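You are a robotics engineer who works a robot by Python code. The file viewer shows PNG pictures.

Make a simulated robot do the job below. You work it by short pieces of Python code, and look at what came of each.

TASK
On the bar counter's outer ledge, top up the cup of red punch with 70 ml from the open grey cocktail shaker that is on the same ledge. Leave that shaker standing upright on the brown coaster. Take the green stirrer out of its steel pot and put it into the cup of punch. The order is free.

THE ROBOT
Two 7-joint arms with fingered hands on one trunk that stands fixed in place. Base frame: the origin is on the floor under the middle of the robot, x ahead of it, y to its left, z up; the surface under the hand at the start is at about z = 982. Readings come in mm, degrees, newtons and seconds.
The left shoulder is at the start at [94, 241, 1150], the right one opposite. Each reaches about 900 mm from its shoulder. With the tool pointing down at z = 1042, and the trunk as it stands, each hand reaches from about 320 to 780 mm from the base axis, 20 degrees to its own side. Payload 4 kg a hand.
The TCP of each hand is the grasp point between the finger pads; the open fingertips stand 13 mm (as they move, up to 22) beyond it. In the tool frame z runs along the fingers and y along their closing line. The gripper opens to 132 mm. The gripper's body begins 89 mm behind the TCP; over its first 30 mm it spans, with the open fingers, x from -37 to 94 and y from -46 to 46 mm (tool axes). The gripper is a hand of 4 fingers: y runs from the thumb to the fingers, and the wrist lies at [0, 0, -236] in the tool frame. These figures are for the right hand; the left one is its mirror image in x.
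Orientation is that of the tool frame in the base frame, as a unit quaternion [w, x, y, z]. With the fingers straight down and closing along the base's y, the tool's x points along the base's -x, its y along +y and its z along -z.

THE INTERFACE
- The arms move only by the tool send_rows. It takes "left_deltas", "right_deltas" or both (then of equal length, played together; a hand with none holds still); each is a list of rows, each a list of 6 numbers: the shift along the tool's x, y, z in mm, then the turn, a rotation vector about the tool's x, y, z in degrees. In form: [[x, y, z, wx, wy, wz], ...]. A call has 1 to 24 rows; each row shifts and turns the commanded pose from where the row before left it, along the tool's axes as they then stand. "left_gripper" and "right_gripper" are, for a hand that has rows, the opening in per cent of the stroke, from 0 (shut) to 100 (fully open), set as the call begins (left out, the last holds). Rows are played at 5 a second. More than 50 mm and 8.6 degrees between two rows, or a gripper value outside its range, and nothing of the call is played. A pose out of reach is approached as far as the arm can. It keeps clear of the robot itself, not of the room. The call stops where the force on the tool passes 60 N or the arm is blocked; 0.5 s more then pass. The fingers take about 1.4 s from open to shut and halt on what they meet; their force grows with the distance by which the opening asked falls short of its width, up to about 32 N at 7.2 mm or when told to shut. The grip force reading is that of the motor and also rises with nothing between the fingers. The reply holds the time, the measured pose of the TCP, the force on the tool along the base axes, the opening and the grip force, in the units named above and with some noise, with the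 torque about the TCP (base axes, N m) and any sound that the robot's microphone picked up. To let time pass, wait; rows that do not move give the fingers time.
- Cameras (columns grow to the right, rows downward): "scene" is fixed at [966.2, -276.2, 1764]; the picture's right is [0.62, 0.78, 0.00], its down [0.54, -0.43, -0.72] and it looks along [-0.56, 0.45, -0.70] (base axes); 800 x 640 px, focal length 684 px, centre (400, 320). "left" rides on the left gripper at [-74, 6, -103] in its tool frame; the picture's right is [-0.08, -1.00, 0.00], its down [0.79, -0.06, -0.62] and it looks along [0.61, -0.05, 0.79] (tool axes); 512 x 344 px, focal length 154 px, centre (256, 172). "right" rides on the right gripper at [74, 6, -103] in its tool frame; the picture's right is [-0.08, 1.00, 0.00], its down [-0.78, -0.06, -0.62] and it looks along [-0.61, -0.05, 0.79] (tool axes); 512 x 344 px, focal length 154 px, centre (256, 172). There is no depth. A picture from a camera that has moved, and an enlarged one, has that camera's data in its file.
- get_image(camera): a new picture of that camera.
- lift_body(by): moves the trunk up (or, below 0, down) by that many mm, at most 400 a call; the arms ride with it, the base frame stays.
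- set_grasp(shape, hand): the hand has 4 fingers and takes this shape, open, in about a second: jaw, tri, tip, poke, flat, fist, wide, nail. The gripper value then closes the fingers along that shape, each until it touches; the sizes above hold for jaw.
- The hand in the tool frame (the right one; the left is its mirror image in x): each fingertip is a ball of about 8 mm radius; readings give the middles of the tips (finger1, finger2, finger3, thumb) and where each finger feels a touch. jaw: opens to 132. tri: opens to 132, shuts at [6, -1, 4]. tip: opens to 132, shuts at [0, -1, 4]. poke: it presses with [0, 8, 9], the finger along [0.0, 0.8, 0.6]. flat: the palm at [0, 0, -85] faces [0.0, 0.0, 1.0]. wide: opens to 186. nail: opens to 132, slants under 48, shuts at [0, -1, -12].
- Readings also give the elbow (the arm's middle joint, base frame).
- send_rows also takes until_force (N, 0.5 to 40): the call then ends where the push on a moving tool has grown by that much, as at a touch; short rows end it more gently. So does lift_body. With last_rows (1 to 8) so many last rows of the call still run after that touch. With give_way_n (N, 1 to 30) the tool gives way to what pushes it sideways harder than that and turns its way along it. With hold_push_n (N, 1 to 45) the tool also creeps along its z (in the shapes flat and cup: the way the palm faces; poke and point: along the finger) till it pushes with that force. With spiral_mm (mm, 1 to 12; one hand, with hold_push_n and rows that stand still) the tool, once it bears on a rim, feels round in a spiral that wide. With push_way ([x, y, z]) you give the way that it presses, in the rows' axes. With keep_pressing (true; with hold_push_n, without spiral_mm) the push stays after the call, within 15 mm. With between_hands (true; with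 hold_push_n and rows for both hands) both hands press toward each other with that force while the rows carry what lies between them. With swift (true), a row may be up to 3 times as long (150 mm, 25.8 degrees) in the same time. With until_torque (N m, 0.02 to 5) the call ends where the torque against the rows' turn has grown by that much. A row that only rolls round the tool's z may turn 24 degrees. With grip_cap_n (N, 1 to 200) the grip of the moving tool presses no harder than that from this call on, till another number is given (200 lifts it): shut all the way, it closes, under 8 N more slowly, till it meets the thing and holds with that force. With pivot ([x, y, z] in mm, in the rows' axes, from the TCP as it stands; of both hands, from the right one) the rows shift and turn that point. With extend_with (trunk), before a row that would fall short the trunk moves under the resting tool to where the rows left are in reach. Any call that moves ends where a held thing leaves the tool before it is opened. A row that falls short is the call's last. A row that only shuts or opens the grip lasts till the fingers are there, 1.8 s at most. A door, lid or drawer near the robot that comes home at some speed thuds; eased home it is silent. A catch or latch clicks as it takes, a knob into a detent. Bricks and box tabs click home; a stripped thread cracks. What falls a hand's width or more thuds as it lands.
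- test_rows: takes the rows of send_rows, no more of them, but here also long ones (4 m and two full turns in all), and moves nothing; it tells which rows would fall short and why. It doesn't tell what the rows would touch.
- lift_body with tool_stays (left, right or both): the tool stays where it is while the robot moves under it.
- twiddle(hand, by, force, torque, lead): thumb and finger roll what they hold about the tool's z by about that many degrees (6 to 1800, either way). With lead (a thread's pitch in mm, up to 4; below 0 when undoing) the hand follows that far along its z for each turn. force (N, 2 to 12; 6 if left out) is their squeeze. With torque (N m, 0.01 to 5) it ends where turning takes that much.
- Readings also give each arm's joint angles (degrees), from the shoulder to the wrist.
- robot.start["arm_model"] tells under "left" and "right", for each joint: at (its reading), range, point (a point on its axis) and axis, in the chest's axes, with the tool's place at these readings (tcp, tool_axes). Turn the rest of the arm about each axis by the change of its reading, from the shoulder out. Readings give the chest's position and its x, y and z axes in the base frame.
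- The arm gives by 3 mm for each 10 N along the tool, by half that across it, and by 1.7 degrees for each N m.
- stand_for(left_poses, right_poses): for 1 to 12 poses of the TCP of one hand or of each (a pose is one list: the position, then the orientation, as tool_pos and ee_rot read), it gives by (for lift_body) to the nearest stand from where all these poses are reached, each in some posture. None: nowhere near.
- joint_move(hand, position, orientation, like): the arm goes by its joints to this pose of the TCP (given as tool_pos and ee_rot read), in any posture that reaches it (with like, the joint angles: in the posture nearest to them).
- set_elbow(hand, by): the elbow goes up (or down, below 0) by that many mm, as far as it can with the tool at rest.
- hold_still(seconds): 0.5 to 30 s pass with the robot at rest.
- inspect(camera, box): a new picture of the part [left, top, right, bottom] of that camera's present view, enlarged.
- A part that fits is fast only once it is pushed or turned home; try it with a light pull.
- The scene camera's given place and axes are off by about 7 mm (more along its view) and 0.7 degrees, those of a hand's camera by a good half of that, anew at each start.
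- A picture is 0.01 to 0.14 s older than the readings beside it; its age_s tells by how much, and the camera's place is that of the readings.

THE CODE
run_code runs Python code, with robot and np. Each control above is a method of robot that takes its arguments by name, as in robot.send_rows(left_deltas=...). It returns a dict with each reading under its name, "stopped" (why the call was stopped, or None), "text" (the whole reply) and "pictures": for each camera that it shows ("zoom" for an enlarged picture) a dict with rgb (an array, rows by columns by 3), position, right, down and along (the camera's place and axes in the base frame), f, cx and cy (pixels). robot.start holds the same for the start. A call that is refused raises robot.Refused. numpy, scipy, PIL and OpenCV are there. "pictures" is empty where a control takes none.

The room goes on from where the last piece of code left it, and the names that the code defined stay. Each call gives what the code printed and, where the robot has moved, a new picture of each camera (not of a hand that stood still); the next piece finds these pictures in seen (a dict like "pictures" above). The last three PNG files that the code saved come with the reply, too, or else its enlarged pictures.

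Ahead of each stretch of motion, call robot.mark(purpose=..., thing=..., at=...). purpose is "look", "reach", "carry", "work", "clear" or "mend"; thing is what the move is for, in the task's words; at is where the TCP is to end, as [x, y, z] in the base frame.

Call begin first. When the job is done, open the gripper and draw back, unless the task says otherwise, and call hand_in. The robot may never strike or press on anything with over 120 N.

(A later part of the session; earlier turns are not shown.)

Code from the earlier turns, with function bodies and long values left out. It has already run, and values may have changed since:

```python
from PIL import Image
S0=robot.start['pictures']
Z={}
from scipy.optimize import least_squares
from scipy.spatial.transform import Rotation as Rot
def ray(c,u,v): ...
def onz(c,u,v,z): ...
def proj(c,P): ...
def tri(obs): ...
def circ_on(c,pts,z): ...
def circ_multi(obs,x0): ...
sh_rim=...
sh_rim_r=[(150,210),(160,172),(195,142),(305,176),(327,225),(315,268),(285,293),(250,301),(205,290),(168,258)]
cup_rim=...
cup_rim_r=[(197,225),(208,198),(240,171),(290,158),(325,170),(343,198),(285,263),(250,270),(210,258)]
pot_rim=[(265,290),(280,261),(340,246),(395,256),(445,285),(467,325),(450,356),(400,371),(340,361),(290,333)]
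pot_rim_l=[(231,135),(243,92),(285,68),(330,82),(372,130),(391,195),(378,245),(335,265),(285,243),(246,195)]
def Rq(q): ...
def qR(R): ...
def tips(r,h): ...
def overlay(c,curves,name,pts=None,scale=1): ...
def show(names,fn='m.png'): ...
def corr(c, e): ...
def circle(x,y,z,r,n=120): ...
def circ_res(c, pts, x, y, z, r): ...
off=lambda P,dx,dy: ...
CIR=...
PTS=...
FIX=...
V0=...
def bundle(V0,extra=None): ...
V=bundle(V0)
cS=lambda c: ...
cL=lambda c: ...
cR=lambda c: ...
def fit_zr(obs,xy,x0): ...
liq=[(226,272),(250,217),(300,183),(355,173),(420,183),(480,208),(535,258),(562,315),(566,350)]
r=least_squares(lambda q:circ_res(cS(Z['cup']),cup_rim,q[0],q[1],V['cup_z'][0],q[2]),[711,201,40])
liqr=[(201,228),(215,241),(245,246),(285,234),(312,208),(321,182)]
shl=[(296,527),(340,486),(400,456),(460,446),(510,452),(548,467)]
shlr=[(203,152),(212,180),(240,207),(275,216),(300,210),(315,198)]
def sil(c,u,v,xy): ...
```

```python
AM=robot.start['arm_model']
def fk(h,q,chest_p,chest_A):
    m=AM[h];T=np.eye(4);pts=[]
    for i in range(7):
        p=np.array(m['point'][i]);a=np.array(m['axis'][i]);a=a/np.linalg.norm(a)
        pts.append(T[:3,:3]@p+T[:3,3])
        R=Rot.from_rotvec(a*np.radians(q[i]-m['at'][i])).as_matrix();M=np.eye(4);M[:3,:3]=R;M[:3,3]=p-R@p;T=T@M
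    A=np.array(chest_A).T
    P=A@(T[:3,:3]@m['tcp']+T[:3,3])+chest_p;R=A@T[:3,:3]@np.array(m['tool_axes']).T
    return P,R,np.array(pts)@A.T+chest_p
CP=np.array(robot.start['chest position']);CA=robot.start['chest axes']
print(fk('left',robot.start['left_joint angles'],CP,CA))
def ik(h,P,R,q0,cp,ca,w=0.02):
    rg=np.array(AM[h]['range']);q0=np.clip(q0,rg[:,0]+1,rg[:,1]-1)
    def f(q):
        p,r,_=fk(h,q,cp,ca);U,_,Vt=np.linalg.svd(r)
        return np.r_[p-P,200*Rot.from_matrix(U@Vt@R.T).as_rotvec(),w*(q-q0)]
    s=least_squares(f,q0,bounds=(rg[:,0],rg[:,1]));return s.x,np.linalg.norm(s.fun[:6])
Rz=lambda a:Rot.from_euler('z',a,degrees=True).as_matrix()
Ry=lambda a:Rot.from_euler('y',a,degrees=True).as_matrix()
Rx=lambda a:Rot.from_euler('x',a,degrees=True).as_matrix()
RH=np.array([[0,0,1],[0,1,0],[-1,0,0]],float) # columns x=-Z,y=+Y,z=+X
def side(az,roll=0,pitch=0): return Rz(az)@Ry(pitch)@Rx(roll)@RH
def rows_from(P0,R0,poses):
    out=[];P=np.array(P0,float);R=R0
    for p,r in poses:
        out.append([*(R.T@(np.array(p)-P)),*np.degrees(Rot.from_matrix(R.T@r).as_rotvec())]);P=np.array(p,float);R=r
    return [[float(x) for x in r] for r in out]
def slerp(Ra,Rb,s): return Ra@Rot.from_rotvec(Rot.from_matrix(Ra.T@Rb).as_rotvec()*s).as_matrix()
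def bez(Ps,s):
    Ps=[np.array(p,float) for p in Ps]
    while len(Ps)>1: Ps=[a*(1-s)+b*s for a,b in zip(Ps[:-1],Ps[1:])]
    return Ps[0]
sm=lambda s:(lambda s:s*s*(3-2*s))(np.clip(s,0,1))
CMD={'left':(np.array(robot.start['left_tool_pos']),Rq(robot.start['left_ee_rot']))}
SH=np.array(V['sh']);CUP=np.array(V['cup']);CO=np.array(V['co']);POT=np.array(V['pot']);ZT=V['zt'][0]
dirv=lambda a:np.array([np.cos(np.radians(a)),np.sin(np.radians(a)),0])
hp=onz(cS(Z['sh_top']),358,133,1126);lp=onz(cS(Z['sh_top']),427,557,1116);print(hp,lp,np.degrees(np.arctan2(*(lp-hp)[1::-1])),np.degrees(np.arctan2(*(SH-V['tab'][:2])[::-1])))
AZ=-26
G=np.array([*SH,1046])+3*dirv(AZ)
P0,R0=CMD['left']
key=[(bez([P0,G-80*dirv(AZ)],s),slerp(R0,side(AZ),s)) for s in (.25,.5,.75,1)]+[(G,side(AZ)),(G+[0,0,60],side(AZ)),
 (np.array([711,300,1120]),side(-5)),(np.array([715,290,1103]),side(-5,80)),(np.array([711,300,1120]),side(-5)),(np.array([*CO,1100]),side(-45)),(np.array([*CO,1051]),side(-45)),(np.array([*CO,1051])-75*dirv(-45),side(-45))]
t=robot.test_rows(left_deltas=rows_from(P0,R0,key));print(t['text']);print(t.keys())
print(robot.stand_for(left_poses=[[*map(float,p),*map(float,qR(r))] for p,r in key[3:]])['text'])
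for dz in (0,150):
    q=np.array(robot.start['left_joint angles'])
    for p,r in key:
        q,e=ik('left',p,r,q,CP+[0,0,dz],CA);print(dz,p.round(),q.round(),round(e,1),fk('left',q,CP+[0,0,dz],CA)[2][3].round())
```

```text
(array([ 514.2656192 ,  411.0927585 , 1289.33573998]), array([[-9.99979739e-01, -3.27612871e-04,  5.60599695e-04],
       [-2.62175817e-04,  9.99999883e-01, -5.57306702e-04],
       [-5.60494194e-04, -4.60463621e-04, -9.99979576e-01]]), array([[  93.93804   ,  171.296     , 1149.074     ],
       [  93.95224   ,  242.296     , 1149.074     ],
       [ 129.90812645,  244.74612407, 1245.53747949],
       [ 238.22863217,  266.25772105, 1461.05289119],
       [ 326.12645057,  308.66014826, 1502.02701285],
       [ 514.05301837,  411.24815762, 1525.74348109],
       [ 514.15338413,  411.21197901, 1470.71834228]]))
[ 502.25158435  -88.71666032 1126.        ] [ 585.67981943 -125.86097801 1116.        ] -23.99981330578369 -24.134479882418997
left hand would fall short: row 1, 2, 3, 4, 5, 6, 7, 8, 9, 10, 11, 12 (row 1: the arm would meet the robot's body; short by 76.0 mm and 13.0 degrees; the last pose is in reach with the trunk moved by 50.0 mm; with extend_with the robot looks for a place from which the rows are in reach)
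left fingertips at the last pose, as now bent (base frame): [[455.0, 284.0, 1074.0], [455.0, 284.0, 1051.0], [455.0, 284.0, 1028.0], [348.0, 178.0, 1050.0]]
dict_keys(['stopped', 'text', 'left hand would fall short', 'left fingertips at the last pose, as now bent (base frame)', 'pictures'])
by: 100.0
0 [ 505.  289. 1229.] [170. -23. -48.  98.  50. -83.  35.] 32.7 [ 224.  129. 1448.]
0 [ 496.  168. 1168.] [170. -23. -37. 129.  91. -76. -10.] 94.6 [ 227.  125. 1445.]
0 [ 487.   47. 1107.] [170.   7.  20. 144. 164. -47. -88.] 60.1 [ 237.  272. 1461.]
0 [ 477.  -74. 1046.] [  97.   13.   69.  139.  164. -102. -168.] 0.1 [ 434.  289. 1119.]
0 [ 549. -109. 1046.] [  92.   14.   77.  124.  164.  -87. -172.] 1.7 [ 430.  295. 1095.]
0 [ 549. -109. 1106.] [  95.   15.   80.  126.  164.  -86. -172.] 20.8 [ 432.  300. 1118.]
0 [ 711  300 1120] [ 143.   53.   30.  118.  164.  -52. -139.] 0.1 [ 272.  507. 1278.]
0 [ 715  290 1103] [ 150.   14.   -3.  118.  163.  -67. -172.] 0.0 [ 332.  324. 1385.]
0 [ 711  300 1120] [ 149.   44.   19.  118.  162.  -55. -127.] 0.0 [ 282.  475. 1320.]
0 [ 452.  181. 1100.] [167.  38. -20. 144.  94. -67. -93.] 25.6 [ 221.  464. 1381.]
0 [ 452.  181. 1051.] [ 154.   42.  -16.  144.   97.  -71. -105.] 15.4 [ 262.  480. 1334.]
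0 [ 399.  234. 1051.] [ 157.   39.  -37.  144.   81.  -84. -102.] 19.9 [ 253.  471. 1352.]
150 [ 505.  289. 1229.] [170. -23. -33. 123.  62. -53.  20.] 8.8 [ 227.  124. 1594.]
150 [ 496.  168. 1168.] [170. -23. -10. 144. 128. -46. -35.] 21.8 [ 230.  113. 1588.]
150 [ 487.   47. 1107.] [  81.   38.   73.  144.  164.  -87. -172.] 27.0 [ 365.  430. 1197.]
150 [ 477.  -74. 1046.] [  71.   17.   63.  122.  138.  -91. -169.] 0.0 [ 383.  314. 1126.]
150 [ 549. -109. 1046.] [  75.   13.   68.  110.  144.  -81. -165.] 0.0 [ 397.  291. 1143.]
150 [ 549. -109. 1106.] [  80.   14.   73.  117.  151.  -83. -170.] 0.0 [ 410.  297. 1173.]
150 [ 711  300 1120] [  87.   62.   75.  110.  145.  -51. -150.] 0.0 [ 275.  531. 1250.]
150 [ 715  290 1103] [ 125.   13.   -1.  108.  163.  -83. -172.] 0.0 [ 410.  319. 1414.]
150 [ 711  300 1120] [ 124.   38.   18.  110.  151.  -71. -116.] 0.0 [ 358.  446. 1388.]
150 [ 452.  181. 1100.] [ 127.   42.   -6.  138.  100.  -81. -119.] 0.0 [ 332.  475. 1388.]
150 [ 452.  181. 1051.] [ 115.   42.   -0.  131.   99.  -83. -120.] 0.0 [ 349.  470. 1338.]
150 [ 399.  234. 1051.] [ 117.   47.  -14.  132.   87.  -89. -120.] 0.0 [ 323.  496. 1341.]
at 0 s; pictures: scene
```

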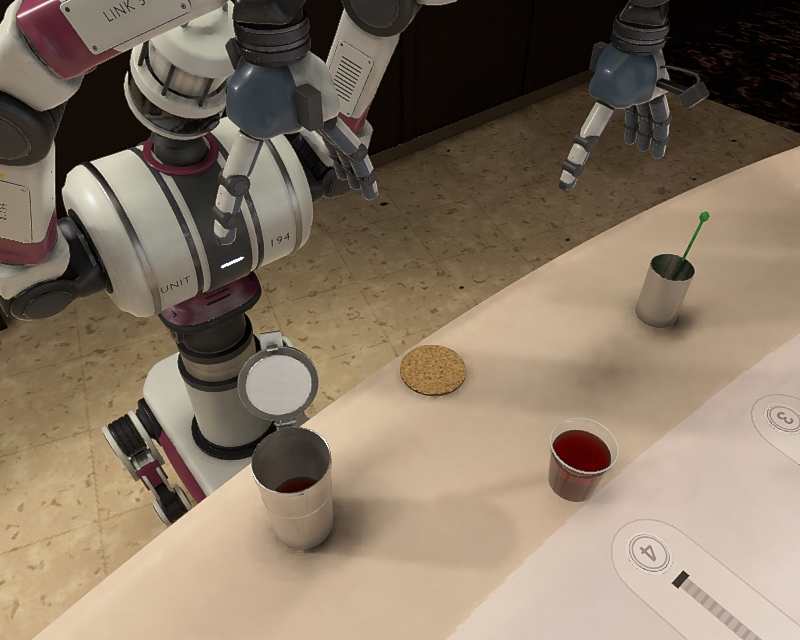

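```python
def ikm(h,P,R,q0,cp,ca,wm=3.0,w=0.01):
    rg=np.array(AM[h]['range']);mid=rg.mean(1);half=(rg[:,1]-rg[:,0])/2;q0=np.clip(q0,rg[:,0]+1,rg[:,1]-1)
    def f(q):
        p,r,pts=fk(h,q,cp,ca);U,_,Vt=np.linalg.svd(r)
        return np.r_[p-P,200*Rot.from_matrix(U@Vt@R.T).as_rotvec(),w*(q-q0),wm*((q-mid)/half)**3]
    s=least_squares(f,q0,bounds=(rg[:,0],rg[:,1]));return s.x,np.linalg.norm(s.fun[:6])
RD=np.diag([-1.,1,-1])
for dz in (0,100,170):
    q=np.array([70,20,40,110,-30,70,10.])
    for p,r in key[3:]:
        q,e=ikm('left',p,r,q,CP+[0,0,dz],CA);pts=fk('left',q,CP+[0,0,dz],CA)[2];print(dz,p.round(),q.round(),round(e,1),pts[3].round(),pts[5].round())
```

```text
0 [ 477.  -74. 1046.] [ 58.  17.  98. 139. -31.  86. -25.] 0.1 [348. 313. 927.] [ 265.   30. 1046.]
0 [ 549. -109. 1046.] [ 72.  15.  94. 125. -22.  80. -12.] 0.0 [395. 303. 993.] [ 337.   -5. 1046.]
0 [ 549. -109. 1106.] [ 89.  15.  90. 127.  -9.  86.  -4.] 0.0 [ 428.  299. 1087.] [ 337.   -5. 1106.]
0 [ 711  300 1120] [107.  67.  77. 118.  -8.  47.  10.] 0.0 [ 255.  547. 1161.] [ 475.  321. 1120.]
0 [ 715  290 1103] [112.  64.  67. 118. -12.  49. -63.] 0.0 [ 269.  538. 1175.] [ 479.  311. 1103.]
0 [ 711  300 1120] [107.  67.  76. 118.  -8.  47.  11.] 0.0 [ 255.  546. 1163.] [ 475.  321. 1120.]
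0 [ 452.  181. 1100.] [119.  97.  58. 144.  60.  -7. -72.] 25.6 [  83.  586. 1128.] [ 316.  372. 1091.]
0 [ 452.  181. 1051.] [ 116.   95.   48.  144.   84.  -16. -106.] 15.4 [  94.  586. 1128.] [ 302.  362. 1041.]
0 [ 399.  234. 1051.] [ 90. 111.  70. 144.  37. -25. -61.] 20.0 [  -2.  573. 1156.] [ 252.  421. 1038.]
100 [ 477.  -74. 1046.] [ 51.  22.  89. 129. -45.  76. -13.] 0.0 [ 311.  341. 1000.] [ 265.   30. 1046.]
100 [ 549. -109. 1046.] [ 60.  17.  90. 116. -37.  71.  -6.] 0.0 [ 354.  312. 1034.] [ 337.   -5. 1046.]
100 [ 549. -109. 1106.] [ 67.  16.  92. 122. -28.  77. -10.] 0.0 [ 380.  308. 1068.] [ 337.   -5. 1106.]
100 [ 711  300 1120] [ 94.  64.  74. 114. -27.  50.  24.] 0.0 [ 268.  539. 1223.] [ 475.  321. 1120.]
100 [ 715  290 1103] [102.  60.  61. 113. -30.  54. -48.] 0.0 [ 291.  525. 1243.] [ 479.  311. 1103.]
100 [ 711  300 1120] [ 98.  64.  70. 114. -28.  50.  26.] 0.0 [ 271.  537. 1232.] [ 475.  321. 1120.]
100 [ 452.  181. 1100.] [ 93.  90.  58. 144. -86.  26.  57.] 0.1 [ 118.  586. 1230.] [ 285.  348. 1100.]
100 [ 452.  181. 1051.] [ 91.  84.  51. 138. -93.  35.  58.] 0.1 [ 150.  581. 1221.] [ 285.  348. 1051.]
100 [ 399.  234. 1051.] [  70.   99.   67.  139. -118.   36.   78.] 0.1 [  67.  586. 1251.] [ 232.  401. 1051.]
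170 [ 477.  -74. 1046.] [ 48.  23.  84. 119. -54.  72.  -2.] 0.0 [ 294.  346. 1059.] [ 265.   30. 1046.]
170 [ 549. -109. 1046.] [ 55.  17.  86. 107. -47.  67.   2.] 0.0 [ 333.  311. 1080.] [ 337.   -5. 1046.]
170 [ 549. -109. 1106.] [ 60.  17.  88. 115. -39.  71.  -4.] 0.0 [ 353.  312. 1103.] [ 337.   -5. 1106.]
170 [ 711  300 1120] [ 86.  61.  73. 108. -38.  52.  33.] 0.0 [ 280.  527. 1263.] [ 475.  321. 1120.]
170 [ 715  290 1103] [ 94.  56.  60. 106. -39.  58. -40.] 0.0 [ 307.  510. 1281.] [ 479.  311. 1103.]
170 [ 711  300 1120] [ 89.  60.  68. 108. -38.  54.  35.] 0.0 [ 285.  525. 1272.] [ 475.  321. 1120.]
170 [ 452.  181. 1100.] [ 90.  81.  49. 135. -95.  39.  59.] 0.0 [ 166.  578. 1286.] [ 285.  348. 1100.]
170 [ 452.  181. 1051.] [ 88.  73.  42. 128. -96.  48.  59.] 0.0 [ 207.  564. 1271.] [ 285.  348. 1051.]
170 [ 399.  234. 1051.] [  94.   87.   32.  129. -115.   48.   71.] 0.0 [ 127.  584. 1289.] [ 232.  401. 1051.]
at 0 s; pictures: none, as the robot has not moved
```

```python
def rd(r,h='left'):
    print('t',r['t'],'stopped',r['stopped'])
    for k in ('tool_pos','ee_rot','wrist_force','moment','opening','gripper_force','joint angles','elbow'):
        print(' ',k,r.get(h+'_'+k))
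    print('  chest',r.get('chest position'),r.get('chest axes'))
robot.mark(purpose='reach',thing='open grey cocktail shaker',at=[float(x) for x in G])
r=robot.lift_body(by=160,tool_stays='left');print(r['text'])
```

```text
t: 2.9
left_tool_pos: [514.4, 410.4, 1289.0]
left_ee_rot: [0.0, 0.0, 1.0, -0.001]
left_wrist_force: [0.3, -0.5, -0.4]
left_moment: [0.0, 0.02, -0.02]
left_opening: 132.0
left_gripper_force: 0.0
left_shape: jaw
left_fingertips: [[-23.1, 74.3, 4.6], [0.5, 73.2, 5.4], [22.7, 74.1, 5.1], [0.0, -75.8, 4.0]]
left_joint angles: [151.2, 2.2, -26.7, 81.9, 11.3, -71.4, 61.6]
left_elbow: [238.8, 268.0, 1597.0]
right_tool_pos: [426.8, -18.5, 1560.3]
right_ee_rot: [0.033, 0.0, 0.999, 0.001]
right_wrist_force: [-0.6, -0.5, -1.0]
right_moment: [0.01, -0.02, 0.01]
right_opening: 131.8
right_gripper_force: 0.1
right_shape: jaw
right_fingertips: [[22.3, 73.4, 5.3], [-0.2, 73.3, 4.4], [-23.7, 74.3, 4.2], [0.3, -74.8, 3.4]]
right_joint angles: [160.6, -12.6, 27.0, 37.9, 0.0, -115.8, -60.4]
right_elbow: [188.2, -153.5, 1616.7]
trunk travel left (down, up): [-324.0, 27.0]
chest position: [31.0, -0.1, 1310.8]
chest axes: [[1.0, 0.0, -0.0008], [0.0, 1.0, -0.0001], [0.0008, 0.0001, 1.0]]
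the right hand was carried 33.0 mm aside
at 3 s; pictures: scene, right
```

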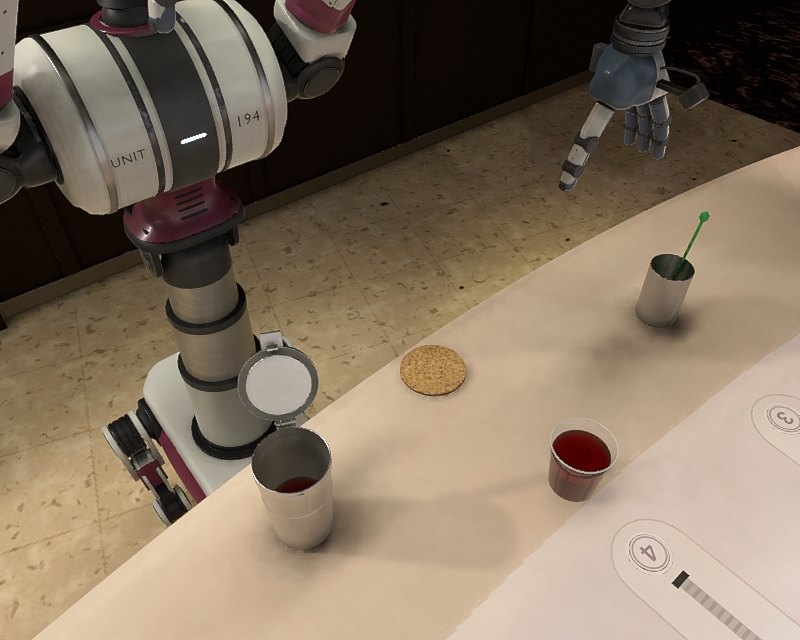

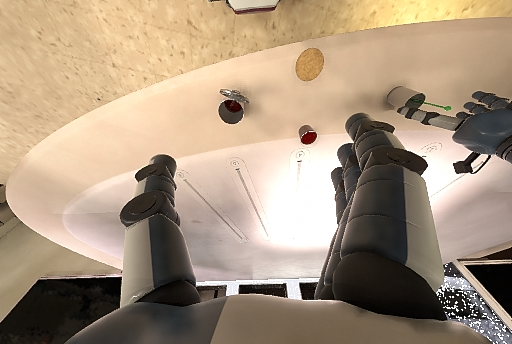

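```python
CP=np.array(r['chest position']);CA=r['chest axes'];qn=np.array(r['left_joint angles'])
print(fk('left',qn,CP,CA)[0])
q=np.array([50,20,80,110,-50,70,0.])
for p,R in key[3:]:
    q,e=ikm('left',p,R,q,CP,CA);pts=fk('left',q,CP,CA)[2];print(p.round(),q.round(),round(e,1),pts[3].round(),pts[5].round())
for PA,az in [((430,20,1100),-32),((440,60,1120),-35)]:
    qa,e=ikm('left',np.array(PA),side(az),np.array([55,25,75,115,-55,65,5.]),CP,CA,w=0.05);print(qa.round(),e)
    for s in np.linspace(0,1,11):
        P,R,pts=fk('left',qn+(qa-qn)*s,CP,CA);print(round(s,1),P.round(),R[:,2].round(2),R[:,1].round(2),pts[3].round(),pts[5].round())
```

```text
[ 515.67398275  409.97822636 1288.63912478]
[ 477.  -74. 1046.] [ 43.  23.  86. 116. -49.  69.   0.] 0.0 [ 273.  347. 1070.] [ 265.   30. 1046.]
[ 549. -109. 1046.] [ 53.  16.  84. 103. -42.  65.   7.] 0.0 [ 317.  307. 1102.] [ 337.   -5. 1046.]
[ 549. -109. 1106.] [ 59.  17.  85. 110. -33.  69.   3.] 0.0 [ 340.  311. 1136.] [ 337.   -5. 1106.]
[ 711  300 1120] [ 80.  56.  70. 100. -37.  49.  36.] 0.0 [ 263.  509. 1265.] [ 475.  321. 1120.]
[ 715  290 1103] [ 90.  49.  54.  98. -36.  55. -34.] 0.0 [ 293.  486. 1292.] [ 479.  311. 1103.]
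[ 711  300 1120] [ 84.  55.  65. 100. -36.  50.  38.] 0.0 [ 268.  506. 1275.] [ 475.  321. 1120.]
[ 452.  181. 1100.] [ 88.  76.  46. 130. -91.  38.  63.] 0.0 [ 152.  570. 1286.] [ 285.  348. 1100.]
[ 452.  181. 1051.] [ 85.  69.  40. 124. -93.  48.  63.] 0.0 [ 190.  554. 1275.] [ 285.  348. 1051.]
[ 399.  234. 1051.] [ 103.   77.   15.  126. -106.   52.   71.] 0.0 [ 138.  574. 1301.] [ 232.  401. 1051.]
[ 55.  44.  75. 138. -49.  68.   5.] 0.08983125624371802
0.0 [ 516.  410. 1289.] [ 0.  0. -1.] [0. 1. 0.] [ 240.  268. 1598.] [ 516.  410. 1525.]
0.1 [ 528.  381. 1161.] [-0.06 -0.   -1.  ] [ 0.24  0.97 -0.02] [ 286.  288. 1559.] [ 543.  382. 1397.]
0.2 [ 516.  332. 1046.] [-0.09 -0.05 -0.99] [ 0.47  0.88 -0.09] [ 322.  307. 1513.] [ 537.  344. 1282.]
0.3 [486. 266. 954.] [-0.09 -0.15 -0.98] [ 0.65  0.74 -0.17] [ 349.  326. 1462.] [ 507.  301. 1187.]
0.4 [447. 186. 894.] [-0.06 -0.3  -0.95] [ 0.79  0.57 -0.23] [ 364.  345. 1409.] [ 461.  257. 1119.]
0.5 [409. 102. 869.] [ 0.   -0.49 -0.87] [ 0.87  0.43 -0.24] [ 370.  364. 1355.] [ 408.  217. 1076.]
0.6 [382.  26. 881.] [ 0.1  -0.66 -0.74] [ 0.91  0.36 -0.19] [ 365.  383. 1303.] [ 358.  183. 1056.]
0.7 [374. -28. 921.] [ 0.25 -0.79 -0.56] [ 0.92  0.38 -0.12] [ 351.  401. 1255.] [ 313.  158. 1054.]
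0.8 [384. -50. 979.] [ 0.45 -0.82 -0.36] [ 0.87  0.5  -0.05] [ 328.  420. 1213.] [ 278.  144. 1064.]
0.9 [ 407.  -34. 1043.] [ 0.66 -0.73 -0.16] [ 0.74  0.67 -0.01] [ 299.  439. 1177.] [ 251.  140. 1080.]
1.0 [ 430.   20. 1100.] [ 0.85 -0.53  0.  ] [ 0.53  0.85 -0.  ] [ 265.  458. 1149.] [ 230.  145. 1100.]
[ 60.  55.  74. 141. -49.  58.  12.] 0.10479552186542271
0.0 [ 516.  410. 1289.] [ 0.  0. -1.] [0. 1. 0.] [ 240.  268. 1598.] [ 516.  410. 1525.]
0.1 [ 522.  384. 1163.] [-0.07 -0.02 -1.  ] [ 0.22  0.98 -0.04] [ 282.  294. 1560.] [ 539.  389. 1399.]
0.2 [ 506.  337. 1052.] [-0.11 -0.09 -0.99] [ 0.42  0.9  -0.13] [ 316.  320. 1516.] [ 532.  358. 1286.]
0.3 [475. 275. 966.] [-0.12 -0.19 -0.97] [ 0.59  0.77 -0.22] [ 339.  345. 1468.] [ 502.  320. 1196.]
0.4 [439. 201. 910.] [-0.09 -0.34 -0.94] [ 0.72  0.63 -0.29] [ 352.  370. 1418.] [ 459.  280. 1132.]
0.5 [407. 125. 889.] [-0.02 -0.5  -0.86] [ 0.81  0.5  -0.31] [ 354.  394. 1368.] [ 412.  244. 1093.]
0.6 [388.  58. 900.] [ 0.09 -0.67 -0.74] [ 0.86  0.42 -0.28] [ 347.  418. 1320.] [ 367.  215. 1075.]
0.7 [386.  11. 939.] [ 0.25 -0.78 -0.57] [ 0.88  0.43 -0.2 ] [ 330.  441. 1277.] [ 328.  196. 1074.]
0.8 [399.  -6. 994.] [ 0.44 -0.81 -0.38] [ 0.85  0.52 -0.12] [ 305.  463. 1241.] [ 295.  187. 1084.]
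0.9 [ 421.   12. 1057.] [ 0.64 -0.74 -0.18] [ 0.75  0.66 -0.05] [ 274.  485. 1213.] [ 269.  187. 1100.]
1.0 [ 440.   60. 1120.] [ 0.82 -0.57  0.  ] [ 0.57  0.82 -0.  ] [ 239.  505. 1194.] [ 246.  196. 1120.]
at 3 s; pictures: none, as the robot has not moved
```

```python
def ortho(R):
    U,_,Vt=np.linalg.svd(R);return U@Vt
CMD['left']=(np.array(r['left_tool_pos']),Rq(r['left_ee_rot']))
P0,R0=CMD['left']
PRE=G-85*dirv(AZ)
qg,e=ikm('left',PRE,side(AZ),np.array([50,20,80,110,-50,70,0.]),CP,CA,w=0.05);print(qg.round())
N=20
def plan(ctrl):
    q=qn.copy();out=[];Q=[]
    for i in range(1,N+1):
        s=sm(i/N);P=bez([P0]+ctrl+[PRE],s);qd=qn+(qg-qn)*s
        qd[5]=qn[5]+(qg[5]-qn[5])*s
        Rd=slerp(R0,side(AZ),min(1,s*1.1))
        def f(x):
            p,R,_=fk('left',x,CP,CA)
            return np.r_[p-P,30*Rot.from_matrix(ortho(R)@Rd.T).as_rotvec(),np.array([.05,.2,.1,.05,.4,.3,.2])*(x-qd)]
        rg=np.array(AM['left']['range']);q=least_squares(f,q,bounds=(rg[:,0]+3,rg[:,1]-4)).x
        p,R,pts=fk('left',q,CP,CA);out.append((P,ortho(R)));Q.append(q)
        print(i,P.round(),q.round(),R[:,2].round(2),R[:,1].round(2),pts[3].round(),pts[5].round())
    out[-1]=(PRE,side(AZ))
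    return out
path=plan([np.array([580,300,1250]),np.array([470,40,1080])])
rows=rows_from(P0,R0,path);a=np.array(rows);print(np.linalg.norm(a[:,:3],axis=1).round(),np.linalg.norm(a[:,3:],axis=1).round(1))
for roll in (120,-120):
    print(robot.test_rows(left_deltas=rows_from(P0,R0,path+[(G,side(AZ)),(G,side(AZ,roll))]))['text'])
```

```text
[ 46.  23.  82. 117. -48.  72.   2.]
1 [ 516.  408. 1288.] [152.   3. -26.  83.  11. -70.  62.] [ 0.01 -0.   -1.  ] [ 0.  1. -0.] [ 237.  270. 1600.] [ 513.  409. 1525.]
2 [ 520.  401. 1285.] [153.   3. -24.  85.  10. -67.  62.] [ 0.05 -0.01 -1.  ] [ 0.02  1.   -0.01] [ 230.  274. 1604.] [ 508.  404. 1522.]
3 [ 524.  389. 1281.] [155.   5. -21.  88.   9. -63.  63.] [ 0.1  -0.03 -0.99] [ 0.04  1.   -0.02] [ 219.  280. 1609.] [ 500.  395. 1516.]
4 [ 529.  371. 1273.] [158.   7. -17.  93.   7. -56.  65.] [ 0.17 -0.05 -0.98] [ 0.07  1.   -0.04] [ 205.  289. 1615.] [ 489.  383. 1506.]
5 [ 533.  349. 1262.] [161.   9. -13.  99.   5. -48.  66.] [ 0.25 -0.08 -0.97] [ 0.1   0.99 -0.05] [ 191.  301. 1620.] [ 475.  367. 1490.]
6 [ 535.  321. 1248.] [163.  12.  -8. 105.   3. -38.  67.] [ 0.33 -0.11 -0.94] [ 0.15  0.99 -0.07] [ 179.  316. 1622.] [ 457.  348. 1469.]
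7 [ 534.  288. 1231.] [164.  15.  -4. 113.   0. -27.  69.] [ 0.42 -0.16 -0.9 ] [ 0.2   0.98 -0.08] [ 172.  333. 1620.] [ 436.  326. 1442.]
8 [ 531.  251. 1211.] [163.  19.   1. 120.  -3. -14.  70.] [ 0.49 -0.22 -0.84] [ 0.26  0.96 -0.1 ] [ 174.  350. 1614.] [ 414.  303. 1410.]
9 [ 525.  211. 1189.] [160.  22.   5. 127.  -6.  -0.  69.] [ 0.56 -0.29 -0.77] [ 0.33  0.94 -0.12] [ 189.  366. 1601.] [ 393.  281. 1372.]
10 [ 517.  170. 1166.] [154.  26.  10. 133.  -9.  14.  67.] [ 0.61 -0.38 -0.69] [ 0.41  0.9  -0.13] [ 216.  385. 1577.] [ 372.  261. 1329.]
11 [ 508.  128. 1143.] [143.  31.  17. 136. -12.  29.  60.] [ 0.66 -0.48 -0.58] [ 0.5   0.86 -0.15] [ 254.  411. 1531.] [ 353.  242. 1279.]
12 [ 499.   88. 1121.] [123.  40.  30. 138. -17.  44.  45.] [ 0.71 -0.57 -0.42] [ 0.56  0.81 -0.14] [ 293.  451. 1439.] [ 332.  222. 1221.]
13 [ 491.   51. 1101.] [ 87.  48.  59. 136. -25.  55.  23.] [ 0.78 -0.58 -0.24] [ 0.57  0.82 -0.12] [ 297.  480. 1281.] [ 306.  188. 1157.]
14 [ 484.   18. 1084.] [ 55.  44.  84. 133. -33.  59.   6.] [ 0.84 -0.53 -0.12] [ 0.52  0.85 -0.09] [ 270.  458. 1156.] [ 285.  143. 1113.]
15 [ 479.  -10. 1071.] [ 47.  37.  88. 129. -40.  62.   1.] [ 0.86 -0.5  -0.07] [ 0.49  0.87 -0.06] [ 262.  425. 1110.] [ 274.  108. 1088.]
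16 [ 475.  -32. 1061.] [ 46.  32.  86. 124. -45.  65.   1.] [ 0.88 -0.48 -0.04] [ 0.48  0.88 -0.02] [ 269.  399. 1096.] [ 269.   81. 1069.]
17 [ 474.  -50. 1054.] [ 46.  28.  84. 121. -47.  68.   2.] [ 0.88 -0.47 -0.02] [ 0.47  0.88 -0.01] [ 277.  377. 1089.] [ 265.   60. 1058.]
18 [ 473.  -62. 1049.] [ 46.  25.  83. 119. -48.  70.   2.] [ 0.89 -0.45 -0.01] [ 0.45  0.89 -0.  ] [ 281.  361. 1084.] [ 262.   45. 1051.]
19 [ 473.  -69. 1047.] [ 46.  24.  82. 118. -48.  72.   2.] [ 0.9  -0.44 -0.  ] [ 0.44  0.9  -0.  ] [ 283.  351. 1081.] [ 261.   35. 1047.]
20 [ 473.  -72. 1046.] [ 46.  23.  82. 117. -48.  72.   2.] [ 0.9  -0.44  0.  ] [ 0.44  0.9  -0.  ] [ 284.  347. 1080.] [ 260.   32. 1046.]
[ 3.  9. 14. 20. 25. 31. 37. 42. 46. 48. 48. 46. 43. 38. 32. 25. 19. 13.
  8.  3.] [ 0.8  2.2  3.4  4.4  5.2  5.9  6.5  7.   7.5  8.2  9.4 10.8 11.7  7.9
  3.9  3.1  1.7  1.1  0.7  0.3]
every row is in reach
left fingertips at the last pose, as now bent (base frame): [[529.0, -162.0, 1099.0], [537.0, -145.0, 1110.0], [546.0, -127.0, 1122.0], [569.0, -76.0, 980.0]]
every row is in reach
left fingertips at the last pose, as now bent (base frame): [[546.0, -126.0, 971.0], [538.0, -144.0, 982.0], [529.0, -162.0, 994.0], [569.0, -77.0, 1112.0]]
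at 3 s; pictures: scene
```

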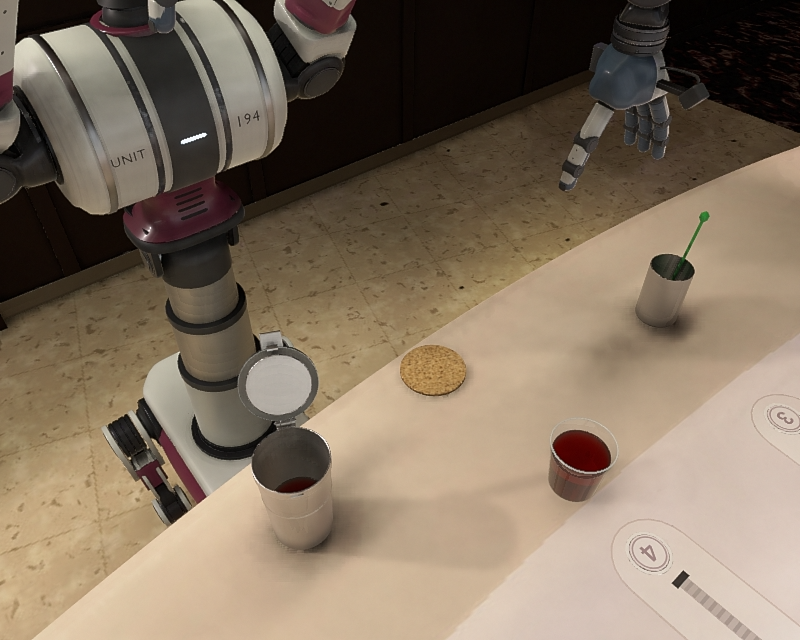

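```python
def resample(path,n,wrot=5.5,prof=None):
    d=[0]
    for (p,a),(q_,b) in zip(path[:-1],path[1:]):
        d.append(d[-1]+max(1e-6,np.hypot(np.linalg.norm(q_-p),wrot*np.degrees(Rot.from_matrix(a.T@b).magnitude()))))
    d=np.array(d);out=[]
    t=(np.arange(n)+.5)/n;v=np.minimum(1,np.minimum(t,1-t)/0.28);v=np.sin(v*np.pi/2);S=np.cumsum(v)/v.sum()
    for s in S*d[-1]:
        i=min(np.searchsorted(d,s,side='right')-1,len(path)-2);u=(s-d[i])/(d[i+1]-d[i])
        out.append((path[i][0]*(1-u)+path[i+1][0]*u,slerp(path[i][1],path[i+1][1],u)))
    return out
def chk(rows):
    a=np.array(rows);print('max step',np.linalg.norm(a[:,:3],axis=1).max().round(1),np.linalg.norm(a[:,3:],axis=1).max().round(1),len(rows))
def go(poses,h='left',**kw):
    rows=rows_from(*CMD[h],poses);chk(rows)
    res=robot.send_rows(**{h+'_deltas':rows},**kw)
    if res['stopped']: CMD[h]=(np.array(res[h+'_tool_pos']),Rq(res[h+'_ee_rot']))
    else: CMD[h]=(np.array(poses[-1][0],float),poses[-1][1])
    return res
pa=resample([(P0,R0)]+path,22)
rows=rows_from(P0,R0,pa);chk(rows)
HP=np.array([(x,y,z) for x in(-31,0,31) for y in(-85,-66,66,82) for z in(13,-30)]+[(x,y,z) for x in(-40,37) for y in(-60,0,60) for z in(-70,-89,-138)]+[(-94,y,z) for y in(-20,0,30) for z in(-89,-119)],float)
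lidc=np.array([*SH,1126])-50*dirv(-24);lu=np.array([0,0,np.sin(np.radians(115))])+np.cos(np.radians(115))*dirv(-24);ls=dirv(66)
LID=np.array([lidc+lu*(50+rr*np.cos(t))+ls*rr*np.sin(t) for rr in(0,25,47) for t in np.linspace(0,6.28,24)]+[V['tab']])
BODY=np.vstack([circle(*SH,z,37+7*(z-983)/139,36) for z in np.linspace(983,1122,15)])
from scipy.spatial.distance import cdist
for P,R in pa[8:]+[(G,side(AZ))]:
    W=P+HP@R.T;print(P.round(),'lid',cdist(W,LID).min().round(),'body',cdist(W,BODY).min().round(),'zmin',W[:,2].min().round())
ok=[robot.test_rows(left_deltas=rows_from(P0,R0,pa+[(G,side(AZ)),(G,side(AZ,roll))]))['text'].split('\n')[0] for roll in(120,-120)];print(ok)
```

```text
max step 33.5 6.7 22
[ 527.  226. 1197.] lid 178.0 body 221.0 zmin 1159.0
[ 522.  197. 1181.] lid 147.0 body 191.0 zmin 1141.0
[ 517.  169. 1165.] lid 118.0 body 163.0 zmin 1123.0
[ 511.  143. 1151.] lid 92.0 body 139.0 zmin 1107.0
[ 506.  117. 1137.] lid 70.0 body 119.0 zmin 1092.0
[ 500.   93. 1124.] lid 56.0 body 102.0 zmin 1079.0
[ 495.   71. 1112.] lid 49.0 body 87.0 zmin 1068.0
[ 490.   49. 1100.] lid 49.0 body 74.0 zmin 1058.0
[ 485.   24. 1087.] lid 48.0 body 61.0 zmin 1047.0
[ 480.   -5. 1073.] lid 48.0 body 51.0 zmin 1036.0
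[ 476.  -31. 1061.] lid 52.0 body 49.0 zmin 1026.0
[ 473.  -53. 1053.] lid 62.0 body 50.0 zmin 1016.0
[ 473.  -67. 1048.] lid 69.0 body 53.0 zmin 1011.0
[ 473.  -72. 1046.] lid 72.0 body 54.0 zmin 1009.0
[ 549. -109. 1046.] lid 27.0 body 26.0 zmin 1009.0
['every row is in reach', 'every row is in reach']
at 3 s; pictures: scene
```

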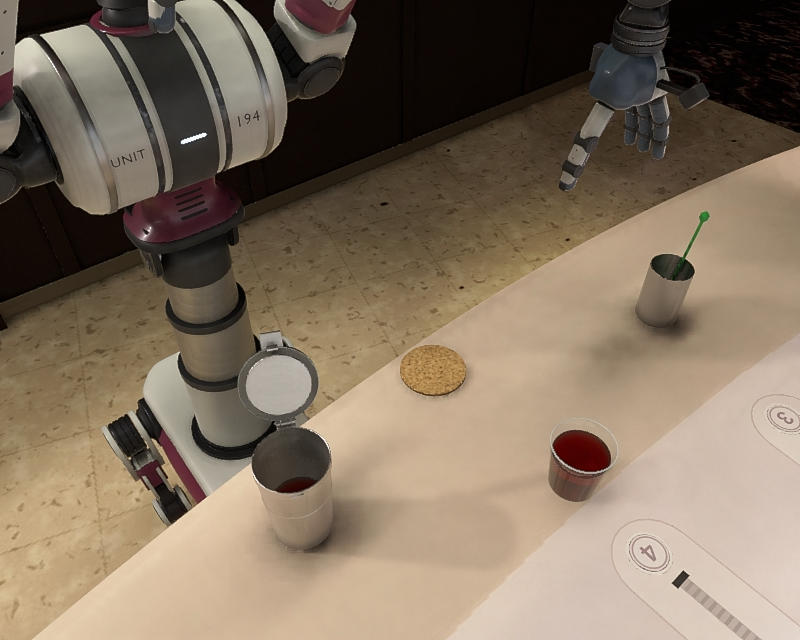

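```python
G=np.array([*SH,1042])+3*dirv(AZ)
pa2=[(p+np.array([0,0,-4*(i+1)/len(pa)]),R) for i,(p,R) in enumerate(pa)]
robot.mark(purpose='reach',thing='open grey cocktail shaker',at=[float(x) for x in G])
r=go(pa2);rd(r)
```

```text
max step 33.6 6.7 22
t 7.6 stopped None
  tool_pos [471.7, -72.0, 1042.2]
  ee_rot [0.689, 0.161, 0.689, -0.158]
  wrist_force [-1.1, 0.3, -0.1]
  moment [0.01, -0.01, -0.02]
  opening 132.1
  gripper_force 0.0
  joint angles [75.5, 10.1, 50.5, 116.1, -33.2, 93.7, 28.3]
  elbow [377.4, 276.1, 1209.7]
  chest [30.3, -0.6, 1313.1] [[1.0, 0.0, -0.0006], [0.0, 1.0, 0.0001], [0.0006, -0.0001, 1.0]]
at 8 s; pictures: scene, left
```

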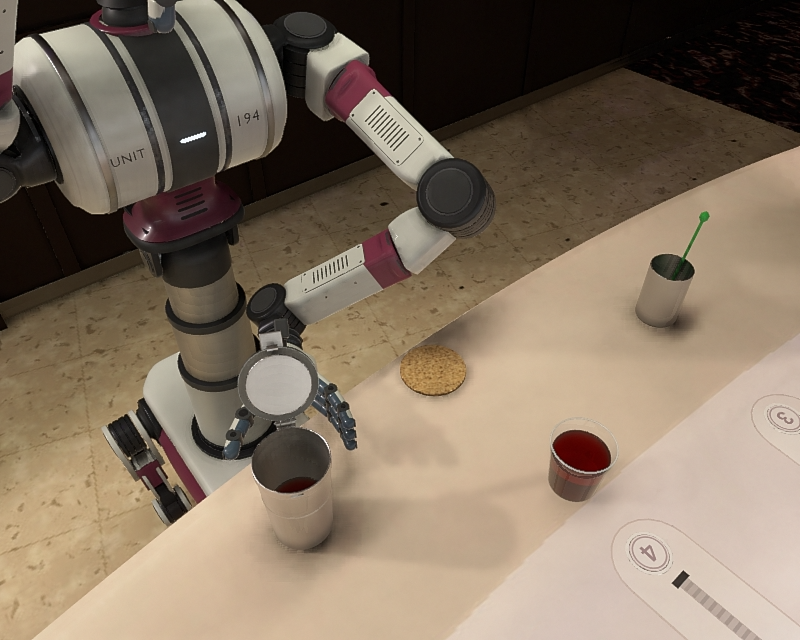

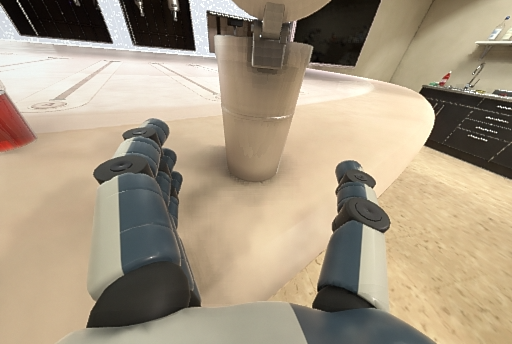

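```python
c=cL(seen['left'])
overlay(c,[circle(*SH,1121.9,44),circle(*SH,1070,41.6),circle(*SH,ZT,35.7),circle(*CUP,1065.5,40.5),circle(*CUP,ZT,30.6)],'a.png',scale=3)
h=robot.hold_still(seconds=3);print(h['text'])
Z['l_sh2']=robot.inspect(camera='left',box=[160,0,360,200])['pictures']['zoom']
```

```text
t: 10.6
left_tool_pos: [471.6, -71.9, 1042.2]
left_ee_rot: [0.688, 0.16, 0.689, -0.16]
left_wrist_force: [0.2, -0.1, 0.4]
left_mean force: [-0.25, -0.1, 0.0]
left_moment: [-0.01, 0.03, 0.03]
left_opening: 132.1
left_gripper_force: 0.0
left_shape: jaw
left_fingertips: [[-23.1, 74.3, 4.6], [0.5, 73.2, 5.4], [22.7, 74.1, 5.1], [0.0, -75.8, 4.0]]
left_joint angles: [75.5, 10.1, 50.5, 116.2, -33.2, 93.6, 28.3]
left_elbow: [376.2, 280.1, 1207.7]
right_tool_pos: [426.6, -18.6, 1560.4]
right_ee_rot: [0.033, 0.0, 0.999, 0.001]
right_wrist_force: [0.1, -0.1, 0.4]
right_mean force: [0.11, -0.17, -0.14]
right_moment: [0.01, -0.02, -0.01]
right_opening: 131.8
right_gripper_force: 0.1
right_shape: jaw
right_fingertips: [[22.3, 73.4, 5.3], [-0.2, 73.3, 4.4], [-23.7, 74.3, 4.2], [0.3, -74.8, 3.4]]
right_joint angles: [160.7, -12.5, 27.0, 38.2, 0.1, -115.6, -60.4]
right_elbow: [187.2, -154.6, 1617.0]
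trunk travel left (down, up): [-324.0, 27.0]
chest position: [30.2, -0.5, 1313.1]
chest axes: [[1.0, 0.0, -0.0006], [0.0, 1.0, 0.0], [0.0006, 0.0, 1.0]]
at 11 s; pictures: scene, left, a.png
```

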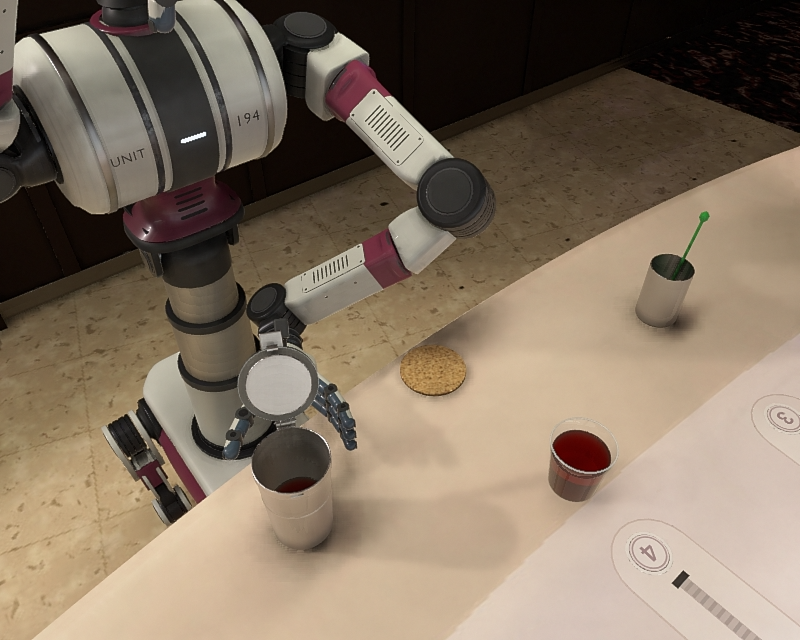

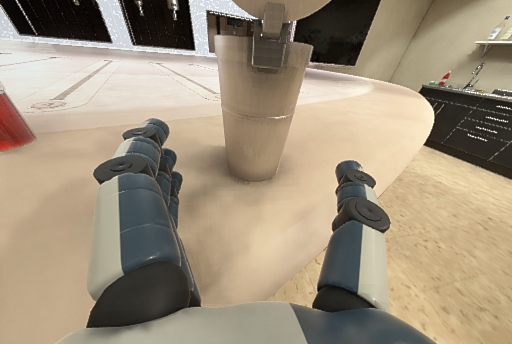

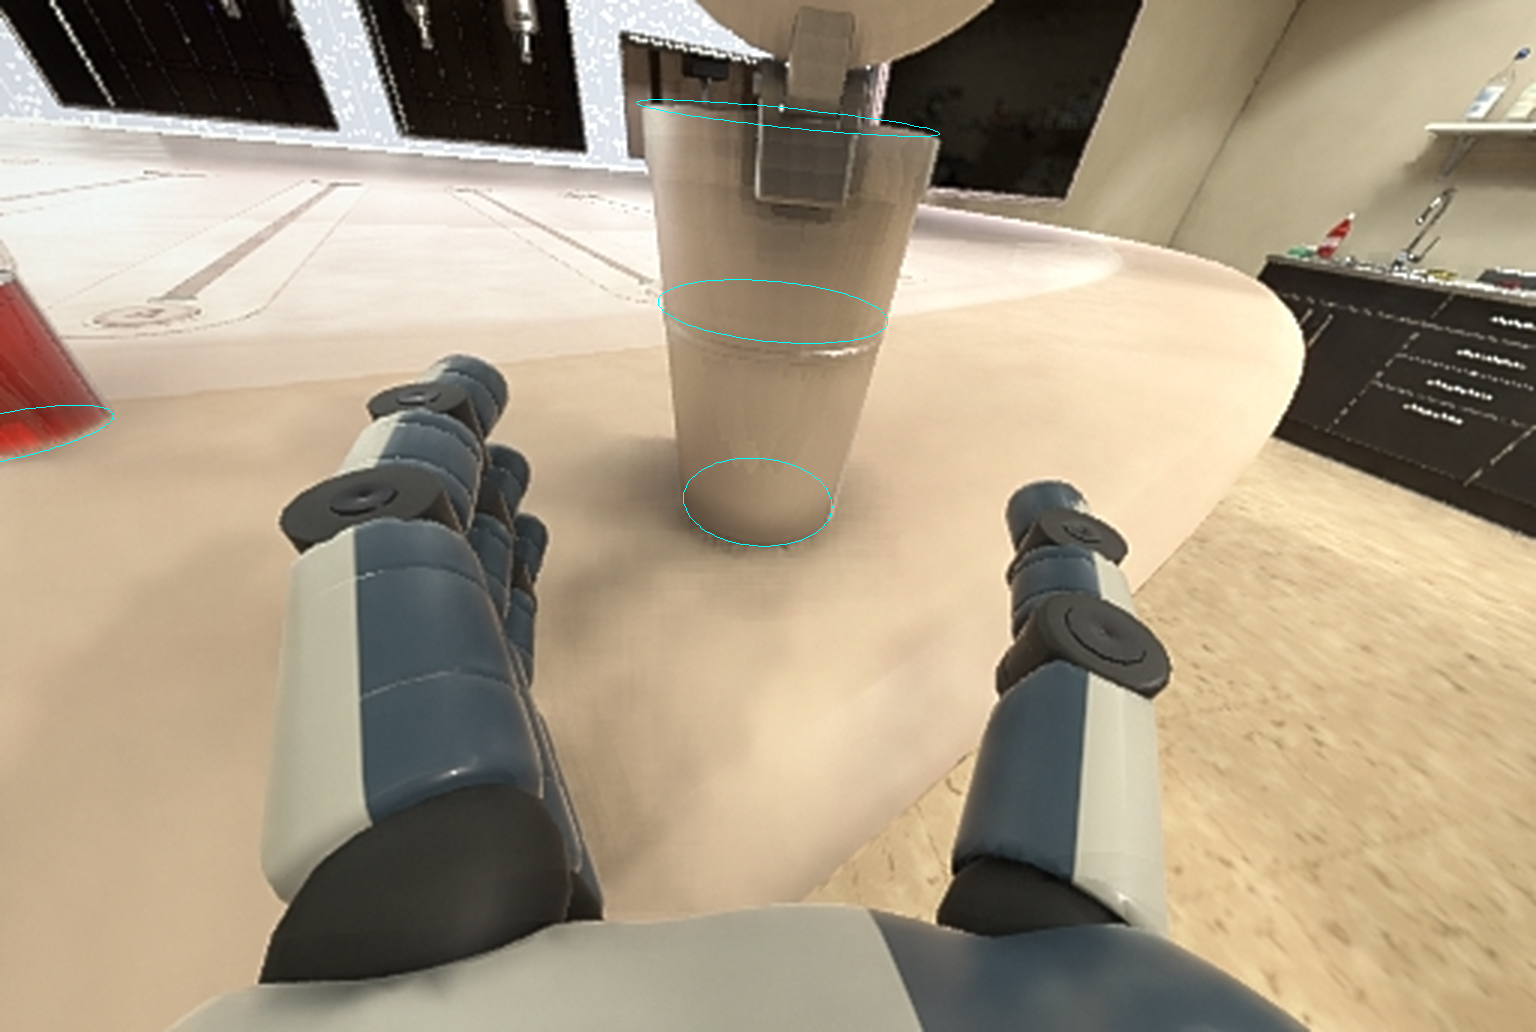

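```python
def line(Pa,Ra,Pb,Rb,n): 
    return [(Pa+(np.array(Pb)-Pa)*sm(i/n),slerp(Ra,Rb,sm(i/n))) for i in range(1,n+1)]
robot.mark(purpose='reach',thing='open grey cocktail shaker',at=[float(x) for x in G])
r=go(line(*CMD['left'],G+1*dirv(AZ)+0.7*dirv(AZ+90),side(AZ),7),left_gripper=85);rd(r)
r=robot.send_rows(left_deltas=[[0,0,0,0,0,0]],left_gripper=0,grip_cap_n=28);print(r['text'])
```

```text
max step 18.3 0.0 7
t 12.4 stopped None
  tool_pos [550.1, -108.6, 1041.1]
  ee_rot [0.688, 0.161, 0.689, -0.16]
  wrist_force [-0.7, -0.2, -0.2]
  moment [0.02, 0.0, 0.03]
  opening 112.4
  gripper_force 0.1
  joint angles [77.6, 6.4, 54.3, 101.5, -28.4, 81.1, 32.7]
  elbow [381.6, 254.1, 1220.6]
  chest [30.3, -0.5, 1313.1] [[1.0, 0.0, -0.0006], [0.0, 1.0, 0.0], [0.0006, 0.0, 1.0]]
t: 15.2
left_tool_pos: [550.3, -108.8, 1041.0]
left_ee_rot: [0.688, 0.161, 0.689, -0.16]
left_wrist_force: [0.8, -0.7, -0.2]
left_mean force: [0.51, -0.05, 0.1]
left_moment: [0.02, 0.01, 0.03]
left_opening: 70.2
left_gripper_force: 27.8
left_shape: jaw
left_fingertips: [[-23.3, 44.1, 5.4], [0.8, 43.5, 5.5], [22.9, 41.7, 4.8], [-0.4, -45.4, 3.6]]
left_touch: [[-22.9, 39.6, 4.2], [0.1, 37.7, 4.4], [23.3, 36.4, 4.1], [0.0, -40.3, -0.9]]
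left_joint angles: [77.6, 6.4, 54.4, 101.5, -28.3, 81.1, 32.7]
left_elbow: [381.6, 254.1, 1220.6]
right_tool_pos: [426.8, -18.7, 1560.4]
right_ee_rot: [0.033, 0.0, 0.999, 0.001]
right_wrist_force: [1.2, -0.1, 0.4]
right_mean force: [0.02, -0.12, -0.02]
right_moment: [-0.06, 0.0, 0.02]
right_opening: 131.8
right_gripper_force: 0.0
right_shape: jaw
right_fingertips: [[22.3, 73.4, 5.3], [-0.2, 73.3, 4.4], [-23.7, 74.3, 4.2], [0.3, -74.8, 3.4]]
right_joint angles: [160.7, -12.5, 27.0, 38.3, 0.1, -115.6, -60.4]
right_elbow: [187.2, -154.6, 1617.0]
left joints allow a turn about the tool's z of: [90.0, -240.0]
trunk travel left (down, up): [-324.0, 27.0]
chest position: [30.4, -0.6, 1313.1]
chest axes: [[1.0, 0.0, -0.0007], [0.0, 1.0, 0.0001], [0.0007, -0.0001, 1.0]]
at 15 s; pictures: scene, left
```

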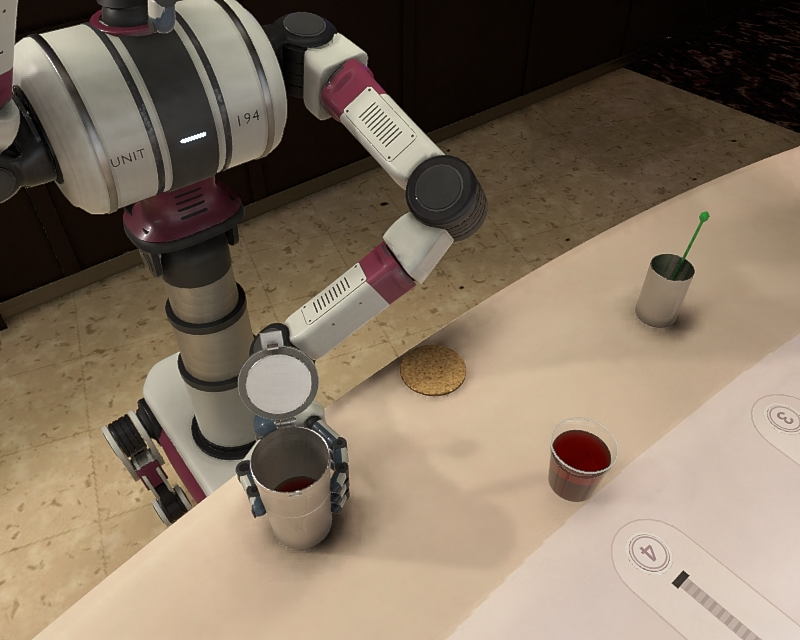

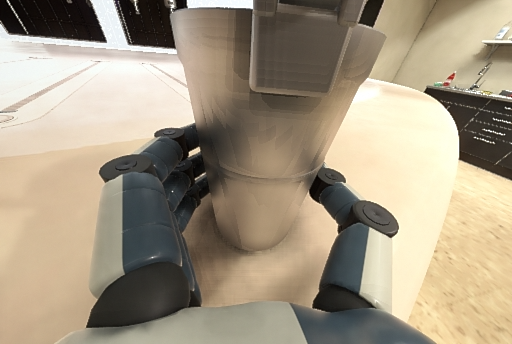

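```python
Pg,Rg=np.array(r['left_tool_pos']),Rq(r['left_ee_rot'])
c=cL(seen['left'])
Z['g']=robot.inspect(camera='scene',box=[225,400,360,510])['pictures']['zoom']
overlay(cS(Z['g']),[circle(*SH,1121.9,43.5)],'a.png')
# shaker frame in the tool frame
SB=Rg.T@(np.array([*SH,ZT])-Pg);SA=Rg.T@np.array([0,0,1.]);print(SB,SA)
H=138.5
rin=lambda h:np.interp(h,[2,46,110,H],[35.6,38.0,41.8,42.8])
hs=np.linspace(2,H,600)
def keep(th):
    t=np.radians(th);R_=rin(hs)
    d=np.clip((rin(H)-(H-hs)/np.tan(t))/R_,-1,1) # liquid where u>d*R (u toward the lip)
    return np.trapezoid(R_**2*(np.arccos(d)-d*np.sqrt(1-d*d)),hs)/1000
hh=np.linspace(2,46,100);V0s=np.trapezoid(np.pi*rin(hh)**2,hh)/1000;print('in shaker',V0s)
for th in range(62,82,1): print(th,round(keep(th),1),round(V0s-keep(th),1))
LIP=SB+SA*H+np.array([0,-44,0])
PAZ=-10
def pour_pose(th,back=15,up=20,az=PAZ):
    R=side(az,th);L=np.array([*CUP,1066.5+up])+back*dirv(az+90)
    return L-R@LIP,R
SHP=np.array([SB+SA*h+np.array([0,np.cos(t),np.sin(t)])*(37+7.3*h/H) for h in np.linspace(0,H,40) for t in np.linspace(0,6.283,60)])
LIDT=(LID-Pg)@Rg
HP2=np.array([(x,y,z) for x in(-33,0,33) for y in(45,62) for z in(13,-15,-50)]+[(x,y,z) for x in(-13,13) for y in(-45,-65) for z in(13,-15,-50)]+[(x,y,z) for x in(-40,37) for y in(-55,0,55) for z in(-70,-89,-138)]+[(-94,y,z) for y in(-46,0,46) for z in(-89,-119)],float)
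CUPP=np.vstack([circle(*CUP,z,31+10.7*(z-ZT)/83,60) for z in np.linspace(ZT,1066.5,10)])
def clear(P,R):
    return [round(float(cdist(P+X@R.T,CUPP).min())) for X in(SHP,LIDT,HP2)],round(float((P+np.vstack([SHP,HP2])@R.T)[:,2].min()))
for th in(55,60,65,70,75,80): print(th,pour_pose(th)[0].round(),clear(*pour_pose(th)))
```

```text
[57.65487592 -0.77319076 -3.66281258] [-0.999998    0.00105644 -0.0016987 ]
in shaker 187.26306312505517
62 262.1 -74.8
63 248.2 -60.9
64 234.2 -47.0
65 220.4 -33.1
66 206.6 -19.3
67 193.0 -5.7
68 179.6 7.7
69 166.3 20.9
70 153.4 33.9
71 140.7 46.6
72 128.3 59.0
73 116.2 71.0
74 104.5 82.8
75 93.1 94.1
76 82.2 105.1
77 71.6 115.7
78 61.5 125.8
79 51.9 135.4
80 42.8 144.5
81 34.2 153.1
55 [ 734.  305. 1077.] ([3, 41, 23], 1010)
60 [ 734.  306. 1085.] ([6, 39, 27], 1019)
65 [ 734.  306. 1093.] ([8, 38, 31], 1027)
70 [ 734.  305. 1101.] ([11, 36, 34], 1035)
75 [ 734.  303. 1109.] ([14, 34, 36], 1043)
80 [ 733.  301. 1116.] ([16, 33, 39], 1050)
at 15 s; pictures: a.png
```

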